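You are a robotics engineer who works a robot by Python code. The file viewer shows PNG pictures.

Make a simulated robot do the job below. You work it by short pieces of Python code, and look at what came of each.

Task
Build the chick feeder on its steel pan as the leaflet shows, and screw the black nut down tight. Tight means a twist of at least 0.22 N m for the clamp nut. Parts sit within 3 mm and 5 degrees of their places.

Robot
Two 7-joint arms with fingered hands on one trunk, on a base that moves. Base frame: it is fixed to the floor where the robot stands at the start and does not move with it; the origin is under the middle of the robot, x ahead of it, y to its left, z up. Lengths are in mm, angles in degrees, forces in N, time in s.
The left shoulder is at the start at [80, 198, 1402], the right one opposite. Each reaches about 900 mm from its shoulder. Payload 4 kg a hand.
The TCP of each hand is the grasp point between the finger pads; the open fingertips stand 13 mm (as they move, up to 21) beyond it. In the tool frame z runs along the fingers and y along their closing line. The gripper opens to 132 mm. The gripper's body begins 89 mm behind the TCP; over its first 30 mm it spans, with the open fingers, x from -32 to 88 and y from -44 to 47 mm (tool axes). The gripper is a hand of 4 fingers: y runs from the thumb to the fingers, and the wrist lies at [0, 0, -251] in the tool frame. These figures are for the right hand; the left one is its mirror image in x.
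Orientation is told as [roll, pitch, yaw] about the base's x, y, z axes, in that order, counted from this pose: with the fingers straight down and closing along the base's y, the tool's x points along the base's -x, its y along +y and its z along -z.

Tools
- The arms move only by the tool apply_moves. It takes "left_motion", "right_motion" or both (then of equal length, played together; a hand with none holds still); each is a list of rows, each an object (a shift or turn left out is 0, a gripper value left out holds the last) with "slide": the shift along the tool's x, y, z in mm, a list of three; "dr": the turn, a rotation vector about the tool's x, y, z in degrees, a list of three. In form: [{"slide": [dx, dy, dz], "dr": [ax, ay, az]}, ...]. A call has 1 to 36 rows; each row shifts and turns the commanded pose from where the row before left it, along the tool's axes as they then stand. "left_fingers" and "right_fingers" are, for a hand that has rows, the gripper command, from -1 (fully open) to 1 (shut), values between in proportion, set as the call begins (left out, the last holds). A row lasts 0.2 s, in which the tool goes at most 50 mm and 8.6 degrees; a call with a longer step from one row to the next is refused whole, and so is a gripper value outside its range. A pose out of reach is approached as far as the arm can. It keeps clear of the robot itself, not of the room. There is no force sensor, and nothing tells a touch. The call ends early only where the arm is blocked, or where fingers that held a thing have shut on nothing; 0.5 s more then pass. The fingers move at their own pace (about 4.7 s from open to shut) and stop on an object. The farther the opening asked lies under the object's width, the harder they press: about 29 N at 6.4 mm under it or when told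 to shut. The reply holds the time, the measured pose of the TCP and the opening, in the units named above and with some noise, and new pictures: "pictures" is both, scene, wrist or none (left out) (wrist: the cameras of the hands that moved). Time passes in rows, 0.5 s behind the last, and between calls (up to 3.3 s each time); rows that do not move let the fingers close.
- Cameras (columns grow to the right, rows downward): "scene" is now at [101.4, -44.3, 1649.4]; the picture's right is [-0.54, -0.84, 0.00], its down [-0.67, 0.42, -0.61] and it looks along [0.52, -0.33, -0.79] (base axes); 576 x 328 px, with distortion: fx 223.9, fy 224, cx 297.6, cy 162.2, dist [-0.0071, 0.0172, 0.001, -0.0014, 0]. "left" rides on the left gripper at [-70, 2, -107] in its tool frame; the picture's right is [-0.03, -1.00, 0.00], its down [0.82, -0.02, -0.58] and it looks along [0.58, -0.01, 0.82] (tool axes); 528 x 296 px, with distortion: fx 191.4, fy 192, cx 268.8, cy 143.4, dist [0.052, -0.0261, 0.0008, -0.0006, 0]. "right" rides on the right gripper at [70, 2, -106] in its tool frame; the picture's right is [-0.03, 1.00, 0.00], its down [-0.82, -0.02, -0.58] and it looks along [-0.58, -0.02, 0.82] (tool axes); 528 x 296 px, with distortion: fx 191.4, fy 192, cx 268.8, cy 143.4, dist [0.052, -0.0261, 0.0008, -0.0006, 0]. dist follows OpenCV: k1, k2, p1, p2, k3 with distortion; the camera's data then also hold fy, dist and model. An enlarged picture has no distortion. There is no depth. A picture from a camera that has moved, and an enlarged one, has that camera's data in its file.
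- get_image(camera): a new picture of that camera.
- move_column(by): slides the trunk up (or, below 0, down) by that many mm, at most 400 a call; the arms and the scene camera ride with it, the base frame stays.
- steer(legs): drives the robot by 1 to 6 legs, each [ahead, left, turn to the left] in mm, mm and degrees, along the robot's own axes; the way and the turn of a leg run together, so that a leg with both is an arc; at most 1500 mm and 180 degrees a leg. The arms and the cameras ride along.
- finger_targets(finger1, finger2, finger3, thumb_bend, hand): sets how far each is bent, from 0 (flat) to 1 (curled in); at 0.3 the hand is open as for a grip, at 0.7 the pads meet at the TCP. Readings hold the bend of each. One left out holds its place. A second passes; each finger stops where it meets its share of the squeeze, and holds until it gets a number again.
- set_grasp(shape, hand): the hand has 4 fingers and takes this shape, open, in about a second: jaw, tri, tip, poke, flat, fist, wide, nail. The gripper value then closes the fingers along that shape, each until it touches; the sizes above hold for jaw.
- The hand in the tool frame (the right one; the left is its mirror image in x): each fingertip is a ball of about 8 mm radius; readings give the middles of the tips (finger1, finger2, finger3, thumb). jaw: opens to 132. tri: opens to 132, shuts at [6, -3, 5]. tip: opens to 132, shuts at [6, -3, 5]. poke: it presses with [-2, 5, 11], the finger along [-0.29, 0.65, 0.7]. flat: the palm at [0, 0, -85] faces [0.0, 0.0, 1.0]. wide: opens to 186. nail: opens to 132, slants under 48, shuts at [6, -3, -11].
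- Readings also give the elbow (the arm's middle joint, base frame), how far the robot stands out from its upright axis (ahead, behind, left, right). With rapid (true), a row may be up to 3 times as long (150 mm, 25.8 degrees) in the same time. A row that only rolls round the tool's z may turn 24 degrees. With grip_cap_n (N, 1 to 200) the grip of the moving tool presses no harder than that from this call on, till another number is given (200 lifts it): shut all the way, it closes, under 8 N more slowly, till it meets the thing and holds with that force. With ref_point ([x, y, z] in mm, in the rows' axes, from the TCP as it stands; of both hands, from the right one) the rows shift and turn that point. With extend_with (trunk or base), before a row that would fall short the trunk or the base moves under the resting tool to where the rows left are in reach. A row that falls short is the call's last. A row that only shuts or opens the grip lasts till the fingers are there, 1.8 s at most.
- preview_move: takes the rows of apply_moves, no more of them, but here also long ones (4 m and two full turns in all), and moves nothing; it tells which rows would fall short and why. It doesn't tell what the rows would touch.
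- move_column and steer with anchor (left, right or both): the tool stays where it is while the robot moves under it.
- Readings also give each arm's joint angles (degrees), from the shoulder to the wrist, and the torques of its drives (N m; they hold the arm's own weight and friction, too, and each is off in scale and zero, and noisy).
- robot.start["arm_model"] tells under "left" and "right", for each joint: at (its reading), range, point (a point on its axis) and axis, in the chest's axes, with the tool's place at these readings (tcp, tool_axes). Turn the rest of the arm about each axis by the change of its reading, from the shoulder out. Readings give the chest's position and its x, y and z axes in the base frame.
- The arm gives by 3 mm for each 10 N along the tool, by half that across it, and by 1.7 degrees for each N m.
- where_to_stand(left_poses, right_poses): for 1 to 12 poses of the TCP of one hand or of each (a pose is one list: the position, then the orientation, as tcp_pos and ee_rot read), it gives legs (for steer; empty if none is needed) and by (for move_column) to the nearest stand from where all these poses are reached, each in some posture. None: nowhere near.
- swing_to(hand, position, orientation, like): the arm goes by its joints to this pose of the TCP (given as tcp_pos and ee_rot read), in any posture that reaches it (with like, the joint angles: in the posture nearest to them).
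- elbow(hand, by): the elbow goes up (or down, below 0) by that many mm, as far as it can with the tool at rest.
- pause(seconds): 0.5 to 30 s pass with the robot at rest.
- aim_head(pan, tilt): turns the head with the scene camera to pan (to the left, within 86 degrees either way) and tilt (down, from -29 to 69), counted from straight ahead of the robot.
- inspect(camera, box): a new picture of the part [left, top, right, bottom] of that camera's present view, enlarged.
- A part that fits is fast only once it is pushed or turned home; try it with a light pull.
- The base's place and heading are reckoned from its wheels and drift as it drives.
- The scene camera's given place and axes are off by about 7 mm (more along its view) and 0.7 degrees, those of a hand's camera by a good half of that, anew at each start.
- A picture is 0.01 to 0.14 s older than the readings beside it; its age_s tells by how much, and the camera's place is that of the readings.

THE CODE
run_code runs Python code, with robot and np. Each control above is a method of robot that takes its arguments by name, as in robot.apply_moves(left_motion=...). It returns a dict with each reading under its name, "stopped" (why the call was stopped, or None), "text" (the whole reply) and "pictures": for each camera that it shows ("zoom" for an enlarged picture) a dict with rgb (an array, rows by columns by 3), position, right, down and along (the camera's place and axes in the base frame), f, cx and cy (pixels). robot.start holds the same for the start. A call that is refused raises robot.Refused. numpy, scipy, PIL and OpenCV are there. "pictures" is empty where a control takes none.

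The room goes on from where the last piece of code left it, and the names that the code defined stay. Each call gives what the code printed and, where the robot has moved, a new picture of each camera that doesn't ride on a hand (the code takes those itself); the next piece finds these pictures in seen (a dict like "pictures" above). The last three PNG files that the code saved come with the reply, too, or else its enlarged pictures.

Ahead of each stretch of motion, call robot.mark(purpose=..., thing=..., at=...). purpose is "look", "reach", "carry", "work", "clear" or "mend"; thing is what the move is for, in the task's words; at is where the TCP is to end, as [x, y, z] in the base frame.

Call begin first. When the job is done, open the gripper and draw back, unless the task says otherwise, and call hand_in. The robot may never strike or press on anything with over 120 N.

Request:
begin()

```text
The code runs in /workdir/runs/start0.
time: 0.0
left_tcp_pos: [640.9, 7.1, 1069.3]
left_ee_rot: [-0.1, 0.1, 0.1]
left_finger_gap: 132.0
left_shape: jaw
left_bend: [0.3, 0.3, 0.3, 0.3]
left_fingertips: [[-17.5, 73.9, 5.1], [18.2, 74.2, 4.0], [17.5, -74.3, 5.4], [-17.7, -74.0, 4.4]]
left_joint angles: [-18.7, 59.7, -10.5, 64.2, 118.5, 149.6, -132.9]
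left_joint torques: [-0.99, 20.62, 11.04, 4.62, -0.04, -0.06, 0.2]
left_elbow: [358.6, 101.4, 1236.7]
right_tcp_pos: [319.2, -327.7, 986.5]
right_ee_rot: [0.1, -0.1, 0.0]
right_finger_gap: 131.7
right_shape: jaw
right_bend: [0.3, 0.3, 0.3, 0.3]
right_fingertips: [[18.1, 74.1, 5.0], [-17.7, 74.4, 5.0], [-17.9, -73.9, 4.8], [17.5, -72.8, 5.3]]
right_joint angles: [28.7, -40.1, 60.8, 97.1, 107.2, 162.5, -11.5]
right_joint torques: [0.26, 2.78, 8.73, 5.09, 0.06, -0.11, 0.05]
right_elbow: [69.1, -191.4, 1129.9]
trunk travel left (down, up): [-811.0, 29.0]
robot x, y, heading: [2.1, 3.7, -0.1]
stands out: [737.0, 275.0, 283.0, 411.0]
chest position: [2.9, -0.9, 1400.6]
chest axes: [[1.0, 0.0, -0.0023], [0.0, 1.0, 0.0008], [0.0023, -0.0008, 1.0]]
head pan, tilt: [-32.4, 51.9]
at 0 s; pictures: scene
```

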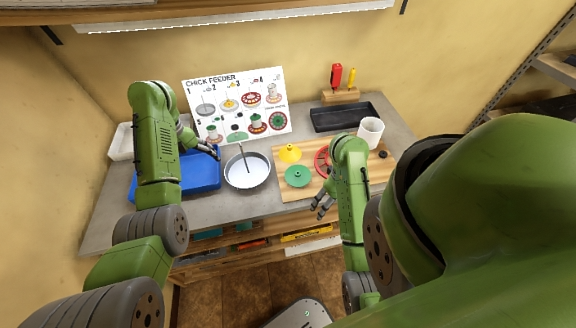

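```python
from PIL import Image
import json
def save(p,name,scale=1):
    im=Image.fromarray(np.asarray(p['rgb']).astype(np.uint8))
    if scale!=1: im=im.resize((int(im.width*scale),int(im.height*scale)),Image.LANCZOS)
    im.save(name)
print(robot.start.keys())
print(robot.start['arm_model'])
r=robot.inspect(camera='scene',box=[175,60,300,150])
z=r['pictures']['zoom']; print({k:v for k,v in z.items() if k!='rgb'}, z['rgb'].shape)
save(z,'a.png')
r=robot.inspect(camera='scene',box=[265,105,405,210])
z2=r['pictures']['zoom']; save(z2,'b.png')
r=robot.inspect(camera='scene',box=[205,130,295,200])
z3=r['pictures']['zoom']; save(z3,'c.png')
```

```text
dict_keys(['stopped', 'text', 'time', 'left_tcp_pos', 'left_ee_rot', 'left_finger_gap', 'left_shape', 'left_bend', 'left_fingertips', 'left_joint angles', 'left_joint torques', 'left_elbow', 'right_tcp_pos', 'right_ee_rot', 'right_finger_gap', 'right_shape', 'right_bend', 'right_fingertips', 'right_joint angles', 'right_joint torques', 'right_elbow', 'trunk travel left (down, up)', 'robot x, y, heading', 'stands out', 'chest position', 'chest axes', 'head pan, tilt', 'pictures', 'arm_model'])
{'left': {'at': [-18.66, 59.71, -10.46, 64.21, 118.45, 149.65, -132.88], 'range': [[-107.0, 107.0], [-66.0, 124.0], [-26.0, 95.0], [2.0, 147.0], [-164.0, 164.0], [-164.0, 164.0], [-172.0, 172.0]], 'point': [[76.6, 198.8, 100.2], [76.8, 198.7, 0.2], [214.4, 152.2, -84.2], [357.4, 103.9, -166.1], [455.8, 70.7, -160.1], [636.0, 9.9, -77.0], [636.2, 9.8, -147.0]], 'axis': [[-0.0023, 0.0008, 1.0], [-0.3199, -0.9474, 0.0], [-0.3199, -0.9474, 0.0], [-0.3199, -0.9474, 0.0], [-0.8682, 0.2931, -0.4004], [-0.5911, 0.635, 0.4974], [-0.0037, 0.0009, 1.0]], 'slides': [False, False, False, False, False, False, False], 'tcp': [636.9, 9.6, -328.3], 'tool_axes':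 [[-1.0, 0.0, -0.0037], [0.0, 1.0, -0.0009], [0.0037, -0.0009, -1.0]]}, 'right': {'at': [28.66, -40.12, 60.78, 97.13, 107.18, 162.51, -11.52], 'range': [[-107.0, 107.0], [-66.0, 124.0], [-26.0, 95.0], [2.0, 147.0], [-164.0, 164.0], [-164.0, 164.0], [-172.0, 172.0]], 'point': [[76.6, -196.3, 100.5], [76.8, -196.4, 0.5], [-17.9, -144.6, -128.2], [64.0, -189.3, -272.4], [154.5, -238.8, -258.5], [315.4, -326.7, -161.4], [315.7, -326.7, -231.4]], 'axis': [[0.0023, -0.0008, -1.0], [-0.4796, -0.8775, -0.0004], [-0.4796, -0.8775, -0.0004], [-0.4796, -0.8775, -0.0004], [0.7752, -0.4239, 0.4683], [0.8505, -0.1732, -0.4966], [0.0041, -0.0003, -1.0]], 'slides': [False, False, False, False, False, False, False], 'tcp': [316.4, -326.8, -412.7], 'tool_axes': [[-1.0, 0.0001, -0.0041], [0.0001, 1.0, -0.0003], [0.0041, -0.0003, -1.0]]}}
{'position': array([ 101.4,  -44.3, 1649.4]), 'right': array([-5.363e-01, -8.440e-01,  5.000e-04]), 'down': array([-0.666 ,  0.4228, -0.6146]), 'along': array([ 0.5185, -0.33  , -0.7888]), 'f': 810.0, 'cx': 504.9, 'cy': 370.4, 'age_s': 0.131} (326, 576, 3)
at 0 s; pictures: a.png, b.png, c.png
```

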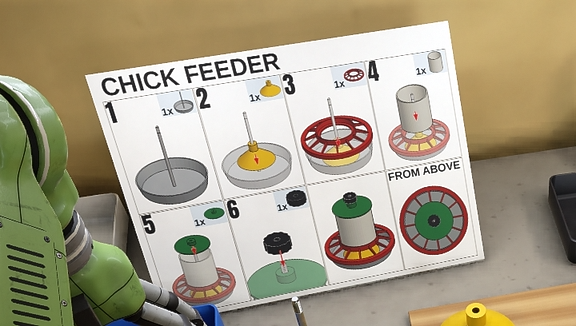

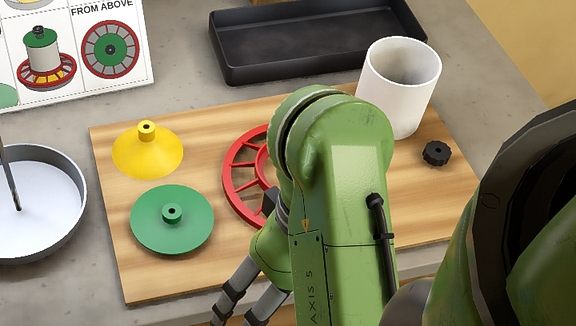

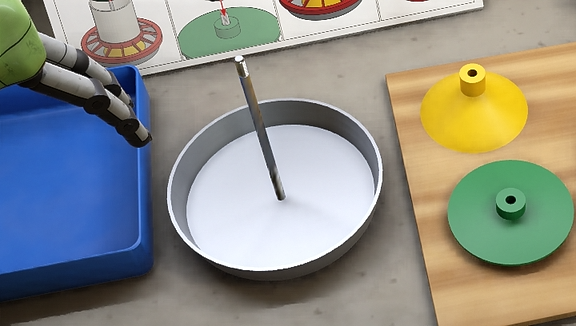

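```python
def zoom(cam,box,name=None,scale=1):
    r=robot.inspect(camera=cam,box=box); z=r['pictures']['zoom']
    if name: save(z,name,scale)
    return z
zoom('scene',[185,80,245,120],'a.png',2)
zoom('scene',[232,68,292,112],'b.png',2)
zoom('scene',[195,105,295,147],'c.png',2)
```

```text
at 0 s; pictures: a.png, b.png, c.png
```

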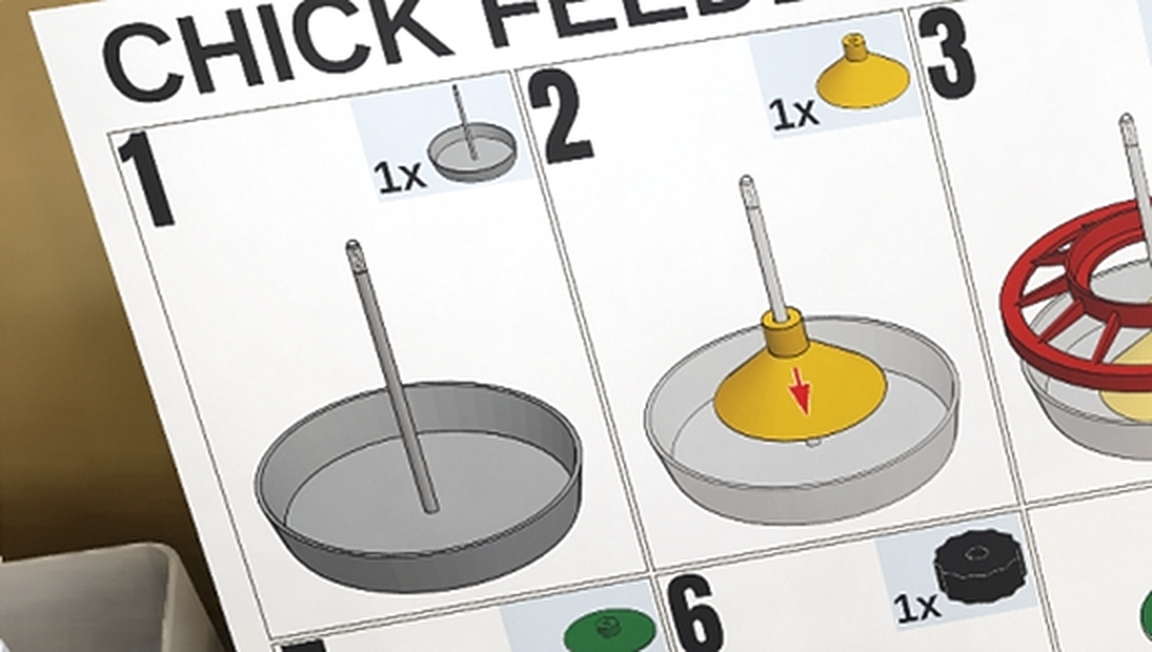

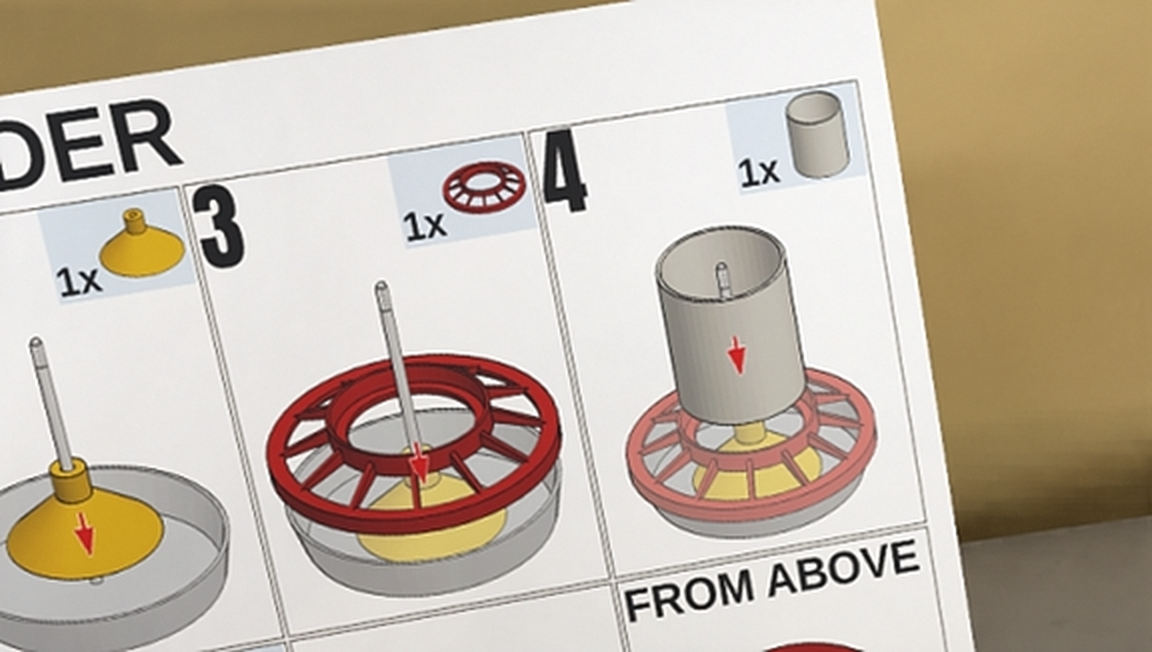

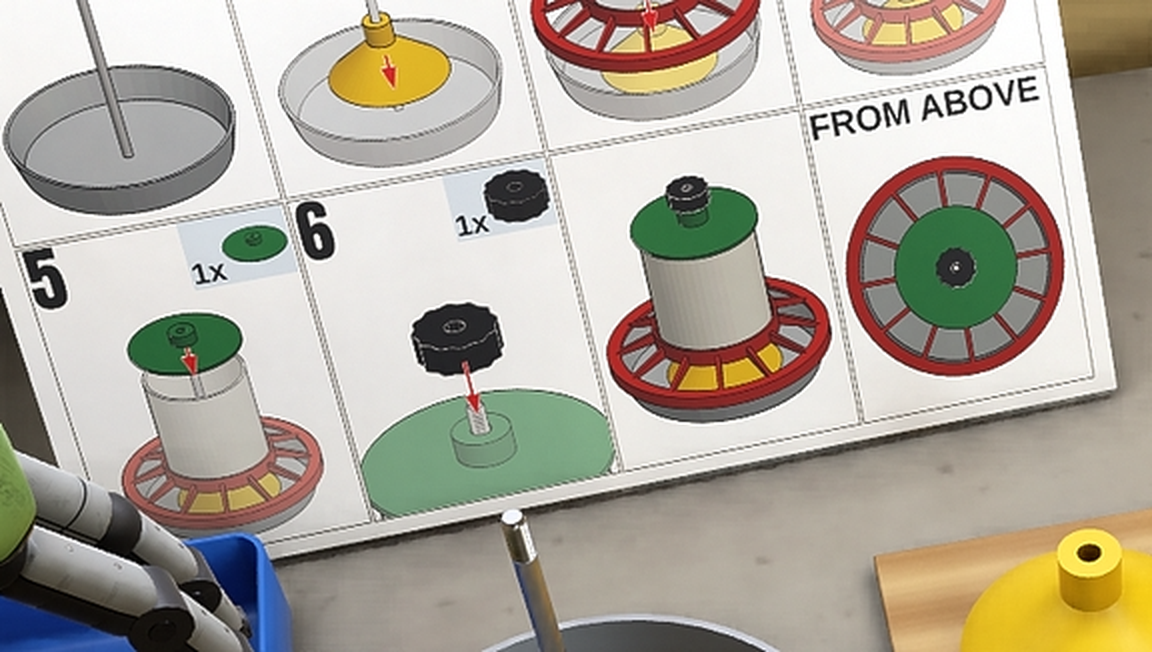

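```python
def img(cam,name=None,scale=2):
    r=robot.get_image(camera=cam); p=r['pictures'][cam]
    if name: save(p,name,scale)
    return p
L0=img('left','a.png'); R0=img('right','b.png'); S0=img('scene','c.png')
for p in (L0,R0,S0): print({k:v for k,v in p.items() if k!='rgb'})
```

```text
{'position': array([ 712. ,   10.9, 1176.5]), 'right': array([ 0.025 , -0.9997, -0.0013]), 'down': array([-0.8162, -0.0211,  0.5774]), 'along': array([-0.5773, -0.0134, -0.8165]), 'f': 191.4, 'cx': 268.8, 'cy': 143.4, 'fy': 192.0, 'dist': array([ 0.052 , -0.0261,  0.0008, -0.0006,  0.    ]), 'model': 'radial', 'age_s': 0.121}
{'position': array([ 251.1, -326.6, 1093.3]), 'right': array([0.0277, 0.9996, 0.0011]), 'down': array([ 0.816 , -0.0232,  0.5776]), 'along': array([ 0.5773, -0.0151, -0.8163]), 'f': 191.4, 'cx': 268.8, 'cy': 143.4, 'fy': 192.0, 'dist': array([ 0.052 , -0.0261,  0.0008, -0.0006,  0.    ]), 'model': 'radial', 'age_s': 0.119}
{'position': array([ 101.4,  -44.3, 1649.4]), 'right': array([-5.363e-01, -8.440e-01,  5.000e-04]), 'down': array([-0.666 ,  0.4228, -0.6146]), 'along': array([ 0.5185, -0.33  , -0.7888]), 'f': 223.9, 'cx': 297.6, 'cy': 162.2, 'fy': 224.0, 'dist': array([-0.0071,  0.0172,  0.001 , -0.0014,  0.    ]), 'model': 'radial', 'age_s': 0.131}
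at 0 s; pictures: a.png, b.png, c.png
```

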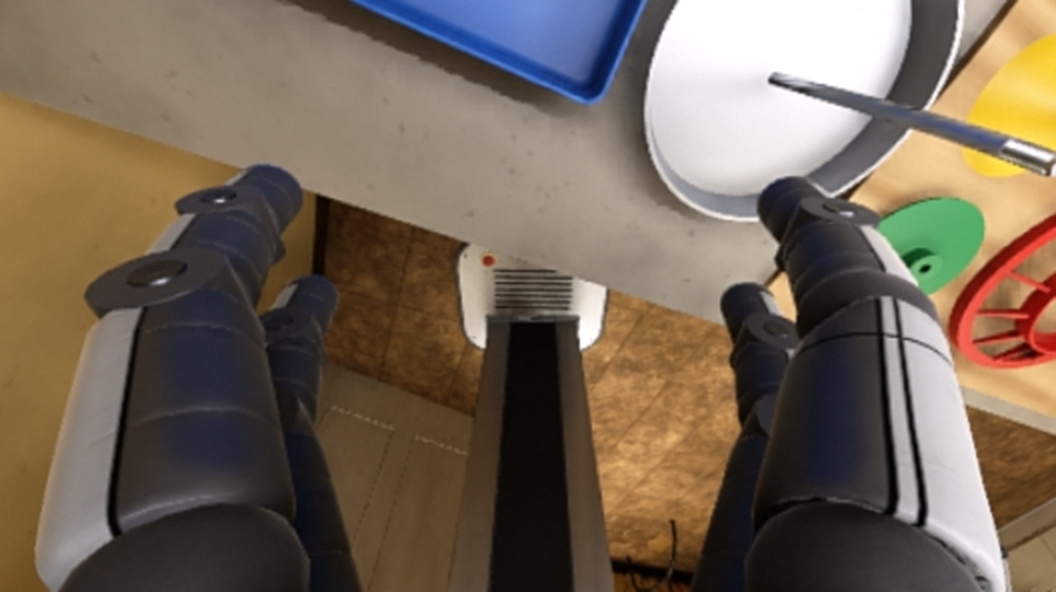

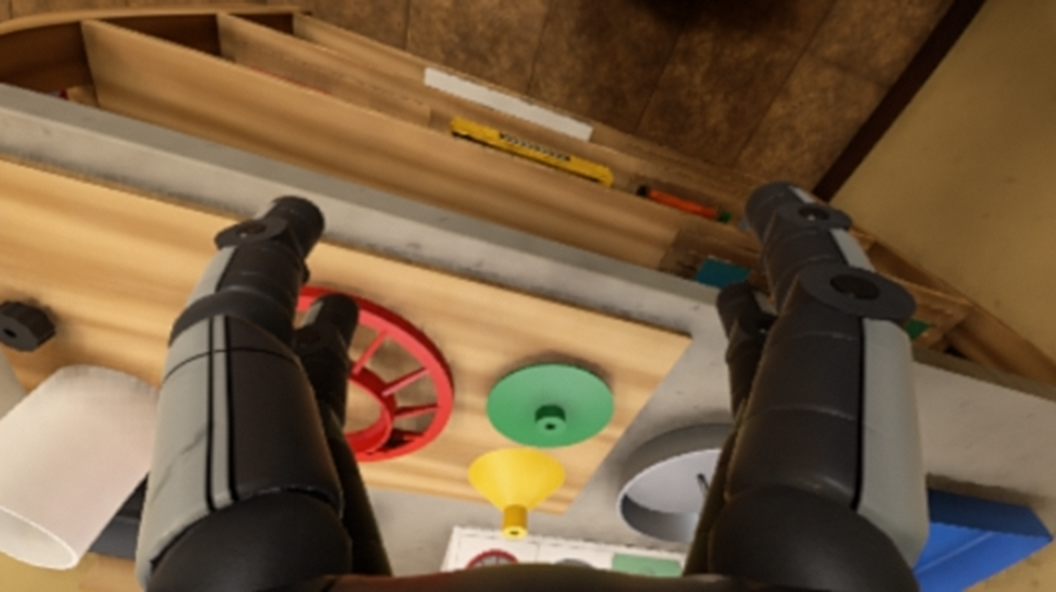

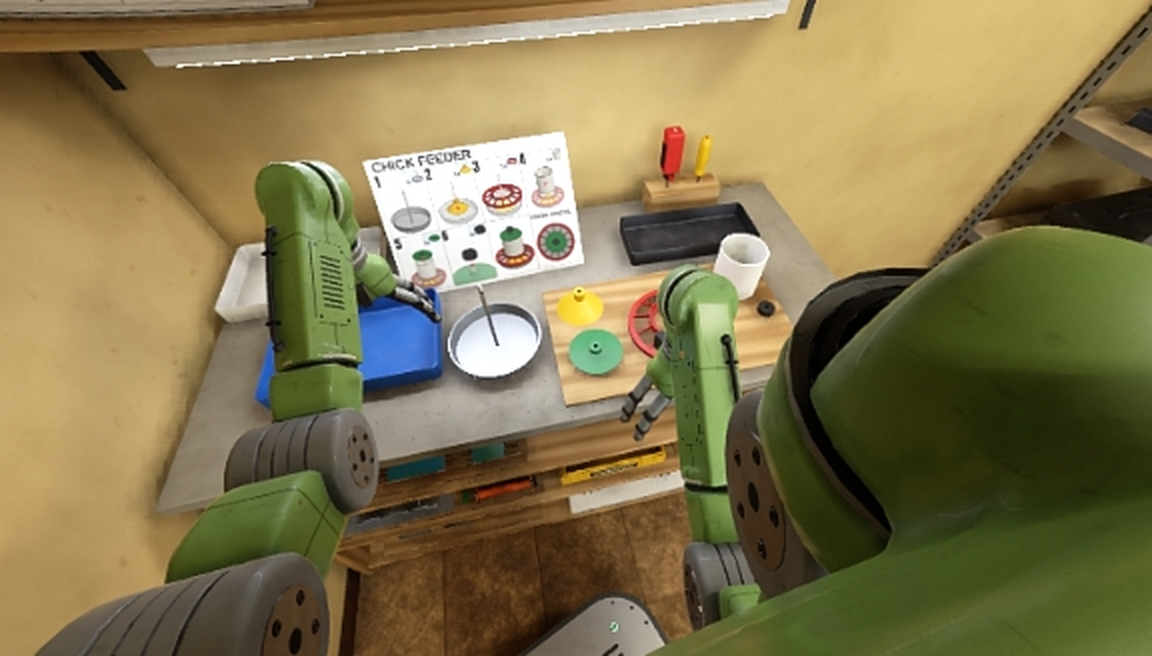

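```python
import cv2
from scipy.spatial.transform import Rotation as Rot
from scipy.optimize import least_squares
np.set_printoptions(precision=2,suppress=True,linewidth=150)
def KD(p):
    K=np.array([[p['f'],0,p['cx']],[0,p.get('fy',p['f']),p['cy']],[0,0,1.]])
    D=np.array(p['dist'],float) if 'dist' in p else np.zeros(5)
    return K,D
def RM(p):
    M=np.array([p['right'],p['down'],p['along']]).T
    U,_,V=np.linalg.svd(M); return U@V
def ray(p,uv):
    K,D=KD(p); uv=np.array(uv,float).reshape(-1,1,2)
    n=cv2.undistortPoints(uv,K,D).reshape(-1,2)
    d=np.c_[n,np.ones(len(n))]@RM(p).T
    d/=np.linalg.norm(d,axis=1)[:,None]
    return np.array(p['position'],float),(d[0] if len(d)==1 else d)
def proj(p,X):
    K,D=KD(p); X=np.array(X,float).reshape(-1,3)
    c=(X-np.array(p['position']))@RM(p)
    uv,_=cv2.projectPoints(c.reshape(-1,1,3),np.zeros(3),np.zeros(3),K,D)
    uv=uv.reshape(-1,2); return uv[0] if len(uv)==1 else uv
def onz(p,uv,z):
    o,d=ray(p,uv)
    if d.ndim==1: return o+d*(z-o[2])/d[2]
    return o+d*((z-o[2])/d[:,2])[:,None]
def tri(obs):
    A=np.zeros((3,3));b=np.zeros(3);rs=[]
    for p,uv in obs:
        o,d=ray(p,uv);M=np.eye(3)-np.outer(d,d);A+=M;b+=M@o;rs.append((o,M))
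    X=np.linalg.solve(A,b)
    return X,[round(float(np.linalg.norm(M@(X-o))),1) for o,M in rs]
ZR1=zoom('right',[215,175,335,275],'a.png',2)
ZL1=zoom('left',[370,10,528,150],'b.png',2)
ZS1=zoom('scene',[270,138,330,192],'c.png',2)
for p in (ZR1,ZL1,ZS1): print({k:v for k,v in p.items() if k!='rgb'},p['rgb'].shape)
```

```text
{'position': array([ 251.1, -326.6, 1093.3]), 'right': array([0.03, 1.  , 0.  ]), 'down': array([ 0.82, -0.02,  0.58]), 'along': array([ 0.58, -0.02, -0.82]), 'f': 582.0, 'cx': 245.3, 'cy': -95.2, 'age_s': 0.119} (296, 528, 3)
{'position': array([ 712. ,   10.9, 1176.5]), 'right': array([ 0.03, -1.  , -0.  ]), 'down': array([-0.82, -0.02,  0.58]), 'along': array([-0.58, -0.01, -0.82]), 'f': 391.5, 'cx': -112.6, 'cy': 282.9, 'age_s': 0.121} (296, 528, 3)
{'position': array([ 101.4,  -44.3, 1649.4]), 'right': array([-0.54, -0.84,  0.  ]), 'down': array([-0.67,  0.42, -0.61]), 'along': array([ 0.52, -0.33, -0.79]), 'f': 1352.9, 'cx': 273.3, 'cy': 146.1, 'age_s': 0.131} (326, 576, 3)
at 0 s; pictures: a.png, b.png, c.png
```

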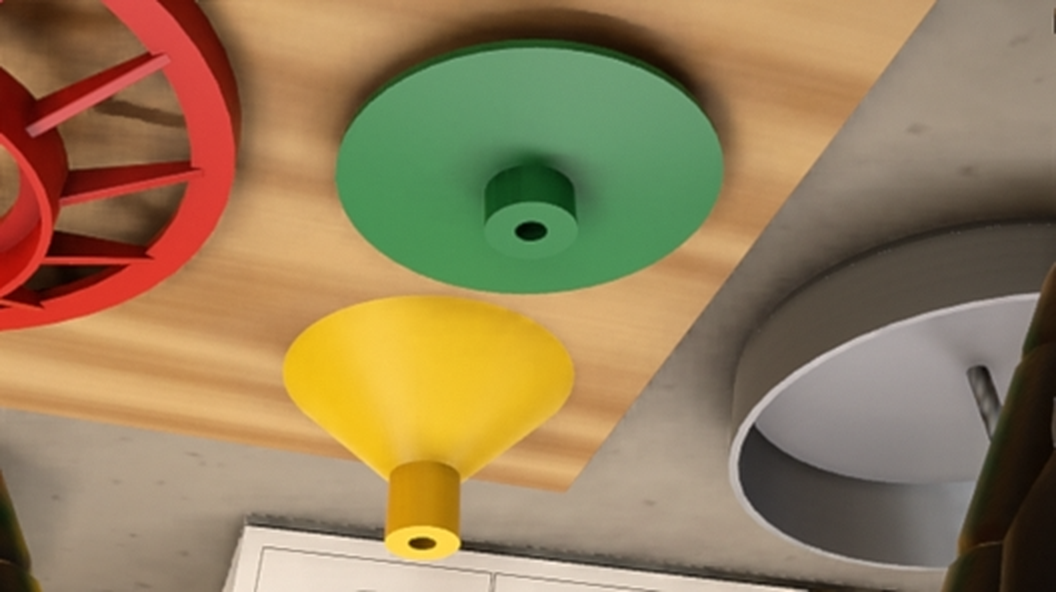

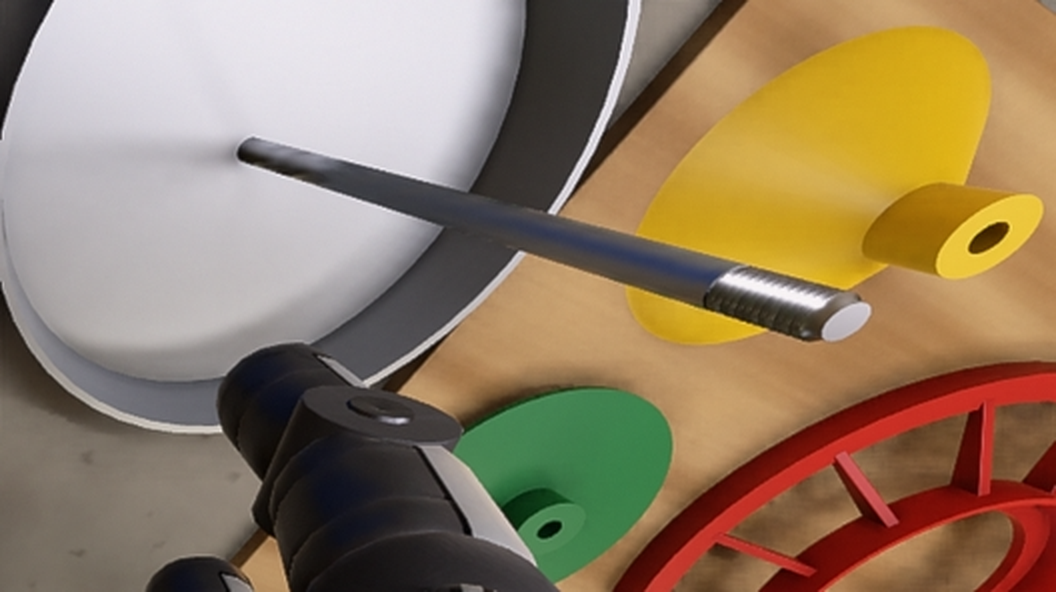

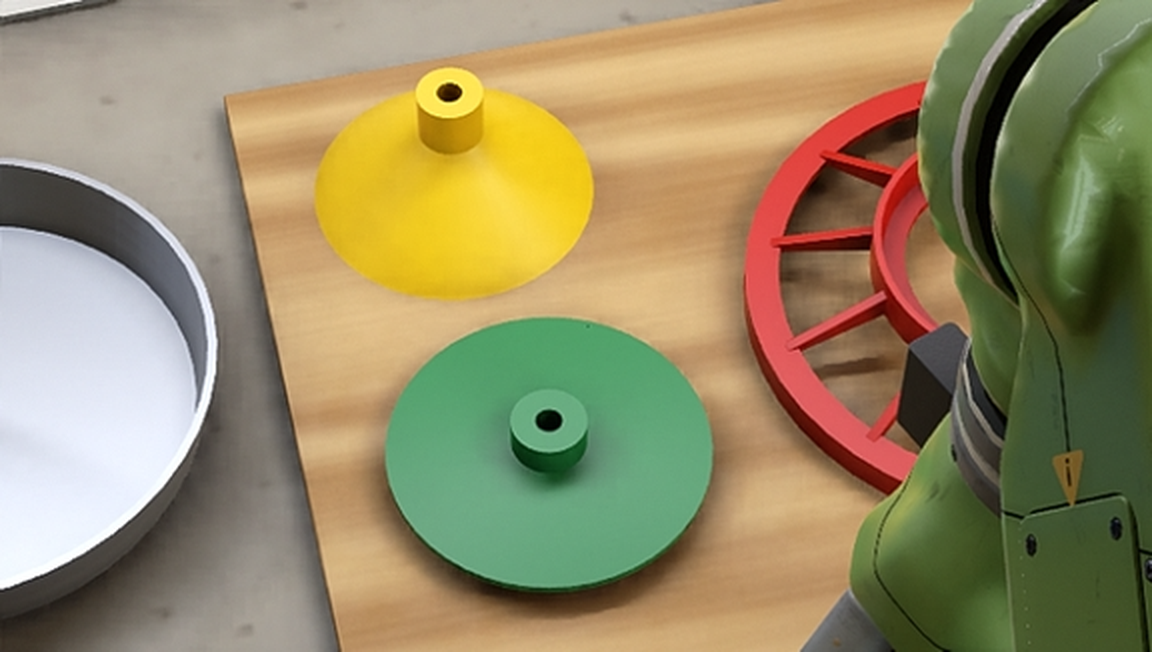

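```python
def h(u,v,s=2): return [(u+.5)/s-.5,(v+.5)/s-.5]
obs={}
obs['cone']=[(ZR1,h(422,543)),(ZL1,h(989,237)),(ZS1,h(449,92))]
obs['lid']=[(ZR1,h(531,231)),(ZL1,h(549,529)),(ZS1,h(548,420))]
obs['rodtip']=[(ZL1,h(847,322)),(z3,[240,58.5])]
obs['rodbase']=[(ZR1,h(977,371)),(ZL1,h(248,150)),(z3,[281,197])]
obs['bc']=[(ZR1,h(568,492)),(ZS1,h(225,96))]
obs['bc2']=[(R0,h(692,337)),(z2,[126,303])]
for k,o in obs.items():
    print(k,*tri(o))
    if len(o)==3:
        for i,j in ((0,1),(0,2),(1,2)): print('   ',i,j,*tri([o[i],o[j]]))
ZS2=zoom('scene',[215,138,280,196],'a.png',2)
ZS3=zoom('scene',[345,110,405,165],'b.png',2)
ZR2=zoom('right',[0,140,110,290],'c.png',2)
```

```text
cone [ 667.85 -362.38  923.62] [3.7, 3.1, 6.4]
    0 1 [ 665.06 -360.81  921.88] [0.7, 0.7]
    0 2 [ 676.64 -364.93  918.73] [4.2, 4.2]
    1 2 [ 667.91 -362.31  926.31] [4.6, 4.6]
lid [ 543.01 -324.91  895.38] [4.6, 3.3, 7.6]
    0 1 [ 539.74 -323.51  893.12] [0.7, 0.7]
    0 2 [ 550.16 -327.27  889.58] [5.6, 5.6]
    1 2 [ 544.12 -324.35  899.1 ] [5.2, 5.2]
rodtip [ 677.61 -162.89 1053.63] [3.2, 3.2]
rodbase [ 677.73 -160.31  863.83] [4.5, 2.9, 7.2]
    0 1 [ 675.73 -158.23  861.32] [0.7, 0.7]
    0 2 [ 679.27 -161.31  863.64] [5.8, 5.8]
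    1 2 [ 678.37 -160.67  867.61] [4.9, 4.9]
bc [ 761.96 -313.    865.7 ] [5.3, 5.3]
bc2 [ 470.6  -212.7   868.02] [7.6, 7.6]
at 0 s; pictures: a.png, b.png, c.png
```

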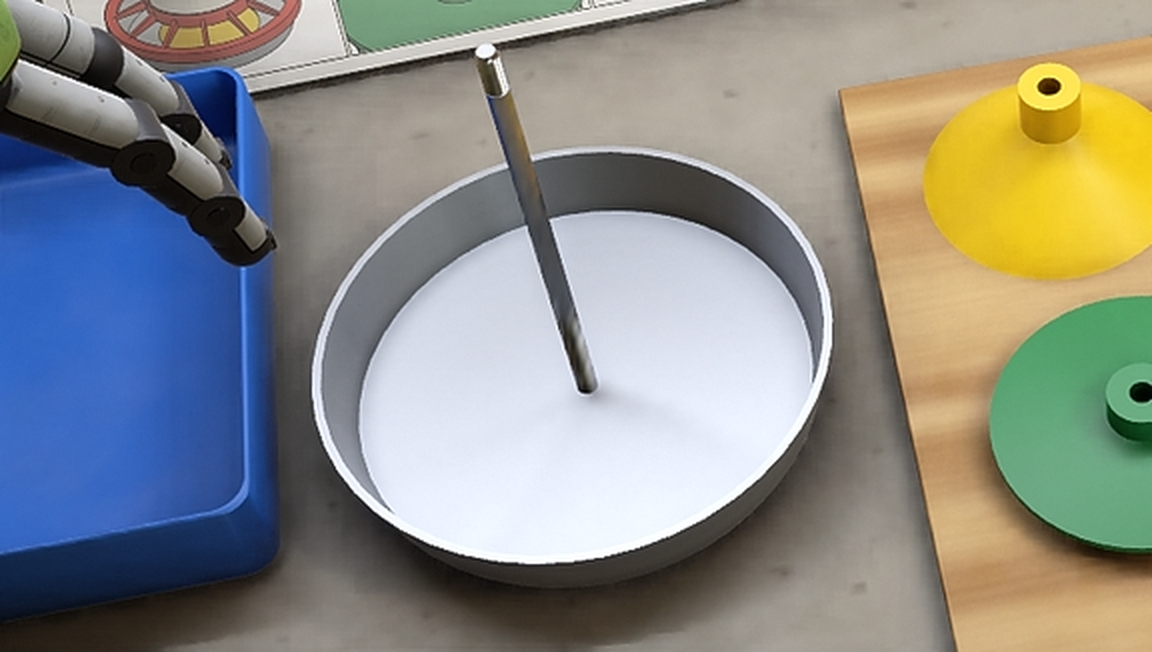

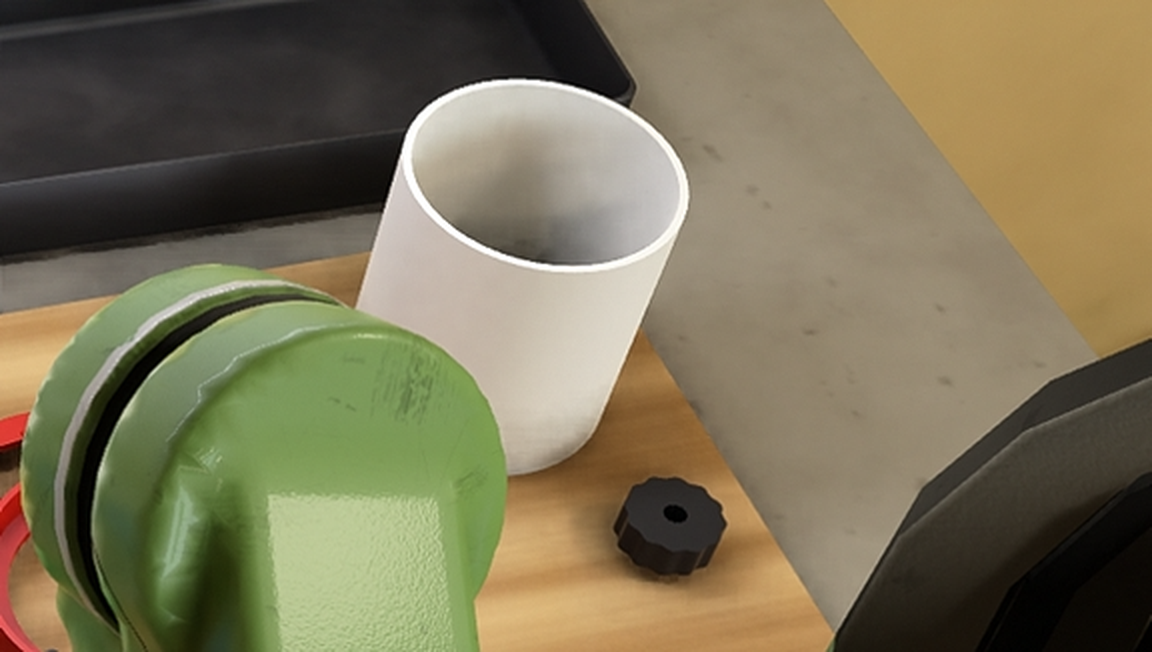

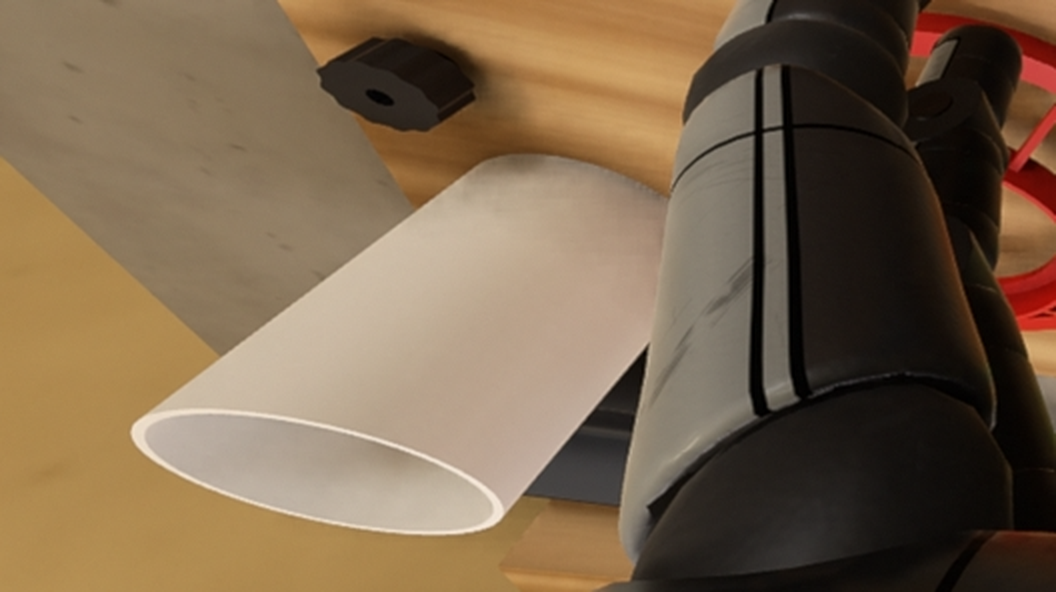

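```python
for p in (L0,ZL1): p['cam']='left'
for p in (R0,ZR1,ZR2): p['cam']='right'
for p in (S0,z,z2,z3,ZS1,ZS2,ZS3): p['cam']='scene'
def zoom(cam,box,name=None,scale=2):
    r=robot.inspect(camera=cam,box=[int(round(b)) for b in box]); z=dict(r['pictures']['zoom']); z['cam']=cam; z['r']={k:v for k,v in r.items() if k not in('pictures','text')}
    if name: save(z,name,scale)
    return z
def img(cam,name=None,scale=2):
    r=robot.get_image(camera=cam); p=dict(r['pictures'][cam]); p['cam']=cam; p['r']={k:v for k,v in r.items() if k not in('pictures','text')}
    if name: save(p,name,scale)
    return p
CAL={c:np.zeros(6) for c in('left','right','scene')}
def cor(p,cal=None):
    c=(cal or CAL)[p['cam']]; M=RM(p); q={k:v for k,v in p.items()}
    q['position']=np.array(p['position'])+M@c[:3]
    M2=M@Rot.from_rotvec(np.radians(c[3:])).as_matrix()
    q['right'],q['down'],q['along']=M2.T
    return q
obs['rodtip']=[(ZL1,h(847,322)),(ZS2,h(485,51))]
obs['rodbase']=[(ZR1,h(977,371)),(ZL1,h(248,150)),(ZS2,h(587,386))]
obs['nut']=[(ZR2,h(380,97)),(ZS3,h(675,513))]
def BA(obs,verbose=True):
    names=list(obs); cams=['left','right','scene']
    x0=np.r_[np.concatenate([CAL[c] for c in cams]),np.concatenate([tri([(cor(p),uv) for p,uv in obs[n]])[0] for n in names])]
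    def f(x):
        cal={c:x[6*i:6*i+6] for i,c in enumerate(cams)}; res=[]
        for c in cams:
            s=1 if c=='scene' else .55
            res+=list(cal[c]/(s*np.array([4,4,6,.4,.4,.4])))
        for i,n in enumerate(names):
            X=x[18+3*i:21+3*i]
            for p,uv in obs[n]:
                q=cor(p,cal); d=np.linalg.norm(X-q['position'])
                o,dd=ray(q,uv); e=np.cross(dd,X-o)
                res+=list(e/np.hypot(0.3,d*np.hypot(0.001,0.5/p['f'])))
        return np.array(res)
    s=least_squares(f,x0)
    cal={c:s.x[6*i:6*i+6] for i,c in enumerate(cams)}
    P={n:s.x[18+3*i:21+3*i] for i,n in enumerate(names)}
    sd=np.sqrt(np.diag(np.linalg.inv(s.jac.T@s.jac)))
    if verbose:
        print('cost',s.cost,len(s.fun)-len(s.x))
        for i,c in enumerate(cams): print(c,cal[c],sd[6*i:6*i+6])
        for i,n in enumerate(names): print(n,P[n],sd[18+3*i:21+3*i])
    return cal,P
CAL,P=BA(obs)
def circfit(p,pts,z,s=2):
    X=onz(cor(p),[h(*q,s) for q in pts],z)[:,:2]
    A=np.c_[2*X,np.ones(len(X))]; sol=np.linalg.lstsq(A,(X**2).sum(1),rcond=None)[0]
    c=sol[:2]; r=np.sqrt(sol[2]+c@c); return c,round(r,2),round(float(np.std(np.linalg.norm(X-c,axis=1))),2)
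for zz in (860,870,880):
    print('cone base',zz,circfit(ZS1,[(315,192),(455,298),(594,190),(360,116),(550,113),(360,268),(550,268)],zz),circfit(ZR1,[(283,370),(430,295),(574,372),(330,315),(530,317)],zz))
for zz in (870,880,890):
    print('lid',zz,circfit(ZS1,[(386,450),(548,317),(713,450),(548,588)],zz),circfit(ZR1,[(336,175),(530,47),(724,172),(530,294)],zz))
for zz in (890,900,910):
    print('pan rim',zz,circfit(ZS2,[(312,385),(600,146),(832,320),(545,564),(400,218),(760,469)],zz),circfit(ZL1,[(200,433),(640,0),(60,385),(0,283),(530,253)],zz))
for zz in (970,980,990,1000):
    print('tube top',zz,circfit(ZS3,[(402,158),(520,79),(689,190),(570,273),(450,232),(640,115)],zz),circfit(ZR2,[(131,432),(210,408),(503,511),(430,535),(300,511),(350,430)],zz))
print('cone neck',circfit(ZS1,[(415,92),(483,92),(449,67),(449,118)],P['cone'][2]),circfit(ZS1,[(436,92),(462,92),(449,82),(449,102)],P['cone'][2]))
print('lid knob',circfit(ZS1,[(510,420),(587,420),(548,389),(548,452)],P['lid'][2]),circfit(ZS1,[(535,420),(561,420),(548,409),(548,431)],P['lid'][2]))
print('nut',circfit(ZS3,[(623,508),(727,520),(662,477),(685,551)],P['nut'][2]))
```

```text
cost 4.187637271363428 30
left [0.32 0.19 2.14 0.01 0.08 0.05] [1.91 2.03 2.43 0.21 0.18 0.2 ]
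right [-0.11  1.59  1.58 -0.05  0.02  0.01] [1.91 1.97 2.31 0.2  0.2  0.19]
scene [ 0.38  2.25 -7.03 -0.53 -0.04  0.28] [3.39 3.22 4.46 0.21 0.21 0.25]
cone [ 664.07 -360.26  922.49] [2.52 2.32 2.62]
lid [ 539.77 -323.12  893.99] [2.26 2.07 2.61]
rodtip [ 675.   -159.2  1051.85] [2.22 2.18 2.25]
rodbase [ 675.12 -158.55  862.38] [2.42 1.98 2.95]
bc [ 750.08 -309.27  868.94] [3.87 2.36 3.41]
bc2 [ 468.44 -209.38  864.12] [2.67 2.11 3.48]
nut [ 425.16 -700.7   890.37] [3.94 7.19 5.15]
cone base 860 (array([ 669.19, -364.02]), np.float64(52.56), 0.45) (array([ 678.68, -361.27]), np.float64(54.42), 0.31)
cone base 870 (array([ 661.97, -359.96]), np.float64(51.9), 0.45) (array([ 660.42, -359.79]), np.float64(52.08), 0.29)
cone base 880 (array([ 654.75, -355.89]), np.float64(51.24), 0.44) (array([ 642.15, -358.31]), np.float64(49.75), 0.28)
lid 870 (array([ 543.87, -326.28]), np.float64(57.02), 0.04) (array([ 550.06, -322.93]), np.float64(58.76), 0.13)
lid 880 (array([ 538.15, -322.65]), np.float64(56.3), 0.04) (array([ 536.74, -323.11]), np.float64(56.12), 0.12)
lid 890 (array([ 532.44, -319.01]), np.float64(55.57), 0.04) (array([ 523.43, -323.28]), np.float64(53.48), 0.11)
pan rim 890 (array([ 676.33, -158.48]), np.float64(95.64), 0.75) (array([ 674.63, -159.38]), np.float64(96.76), 0.41)
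pan rim 900 (array([ 668.73, -156.94]), np.float64(94.39), 0.74) (array([ 675.89, -153.41]), np.float64(93.36), 0.39)
pan rim 910 (array([ 661.13, -155.41]), np.float64(93.14), 0.73) (array([ 677.16, -147.45]), np.float64(89.97), 0.38)
tube top 970 (array([ 534.86, -712.47]), np.float64(52.21), 0.34) (array([ 553.98, -736.15]), np.float64(55.68), 2.0)
tube top 980 (array([ 528.44, -702.65]), np.float64(51.45), 0.34) (array([ 529.52, -702.85]), np.float64(51.15), 1.84)
tube top 990 (array([ 522.02, -692.83]), np.float64(50.68), 0.33) (array([ 505.06, -669.55]), np.float64(46.62), 1.67)
tube top 1000 (array([ 515.61, -683.01]), np.float64(49.92), 0.33) (array([ 480.6 , -636.24]), np.float64(42.09), 1.51)
cone neck (array([ 663.47, -360.07]), np.float64(12.26), 0.0) (array([ 663.61, -360.16]), np.float64(4.75), 0.06)
lid knob (array([ 539.79, -323.34]), np.float64(13.09), 0.04) (array([ 539.97, -323.26]), np.float64(4.5), 0.06)
nut (array([ 425.01, -700.45]), np.float64(18.45), 0.5)
at 0 s; pictures: none, as the robot has not moved
```

```python
ZR3=zoom('right',[140,135,240,240],'a.png',2)
ZL2=zoom('left',[465,100,528,190],'b.png',2)
ZL3=zoom('left',[490,60,528,95],'c.png',2)
```

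```text
at 0 s; pictures: a.png, b.png, c.png
```

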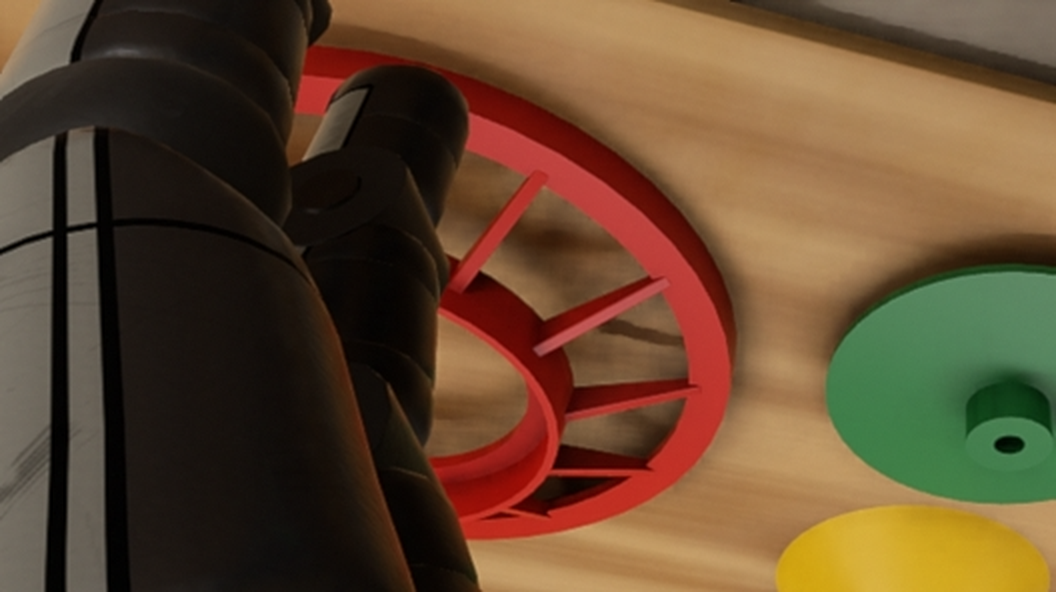

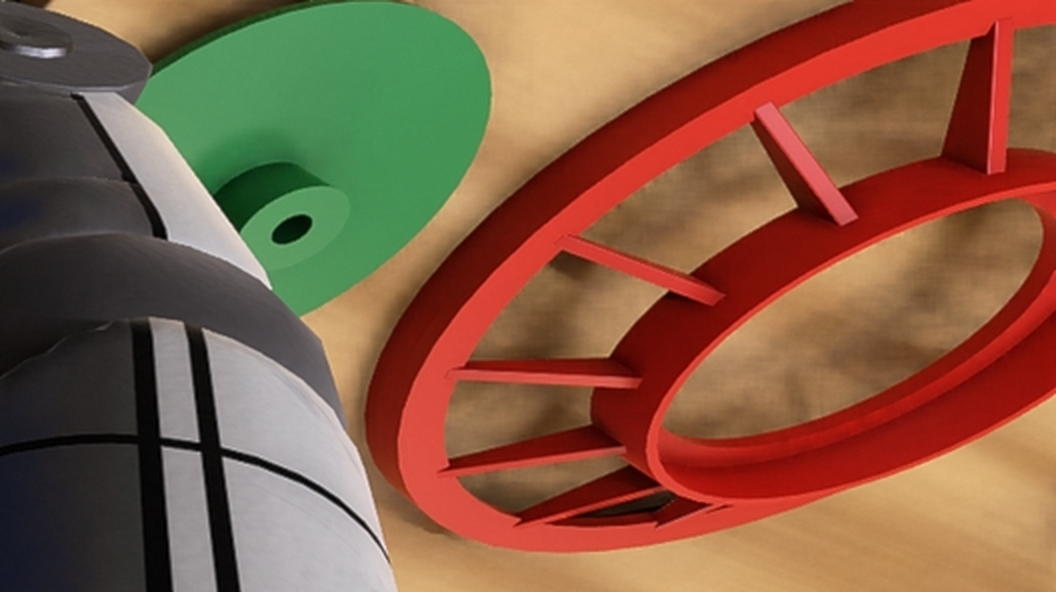

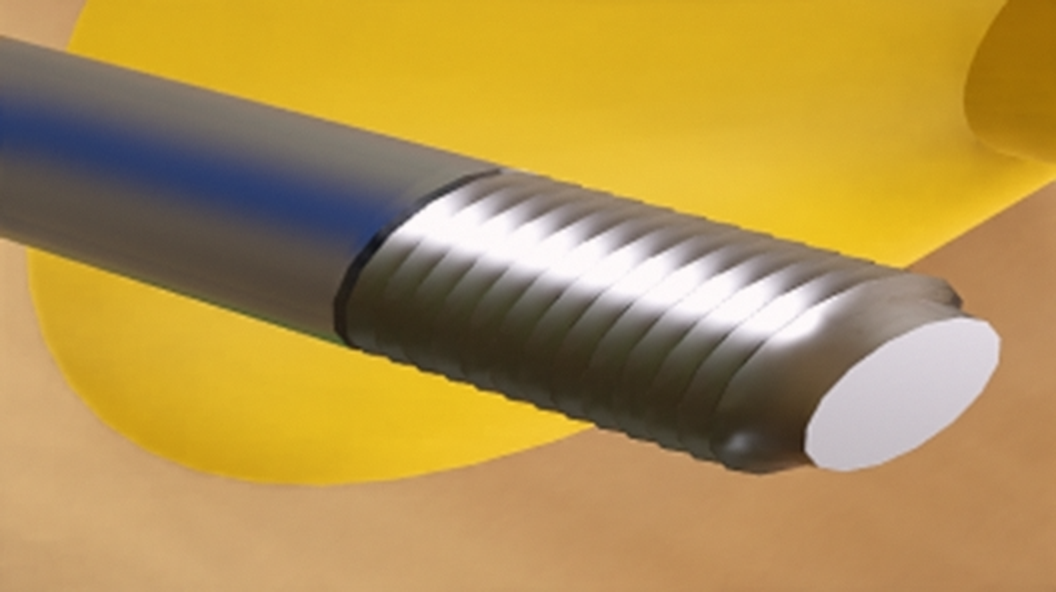

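```python
def crop(p,box,name,s=4):
    im=Image.fromarray(np.asarray(p['rgb']).astype(np.uint8)).crop(box); im.resize((im.width*s,im.height*s),Image.LANCZOS).save(name)
a=zoom('scene',[238,84,264,110],'a.png',2)
b=zoom('scene',[245,108,292,138],'b.png',2)
ZS4=zoom('scene',[308,140,340,182],'c.png',2)
print(a['f'],b['f'],ZS4['f'])
```

```text
2803.3 2430.0 1739.8
at 0 s; pictures: a.png, b.png, c.png
```

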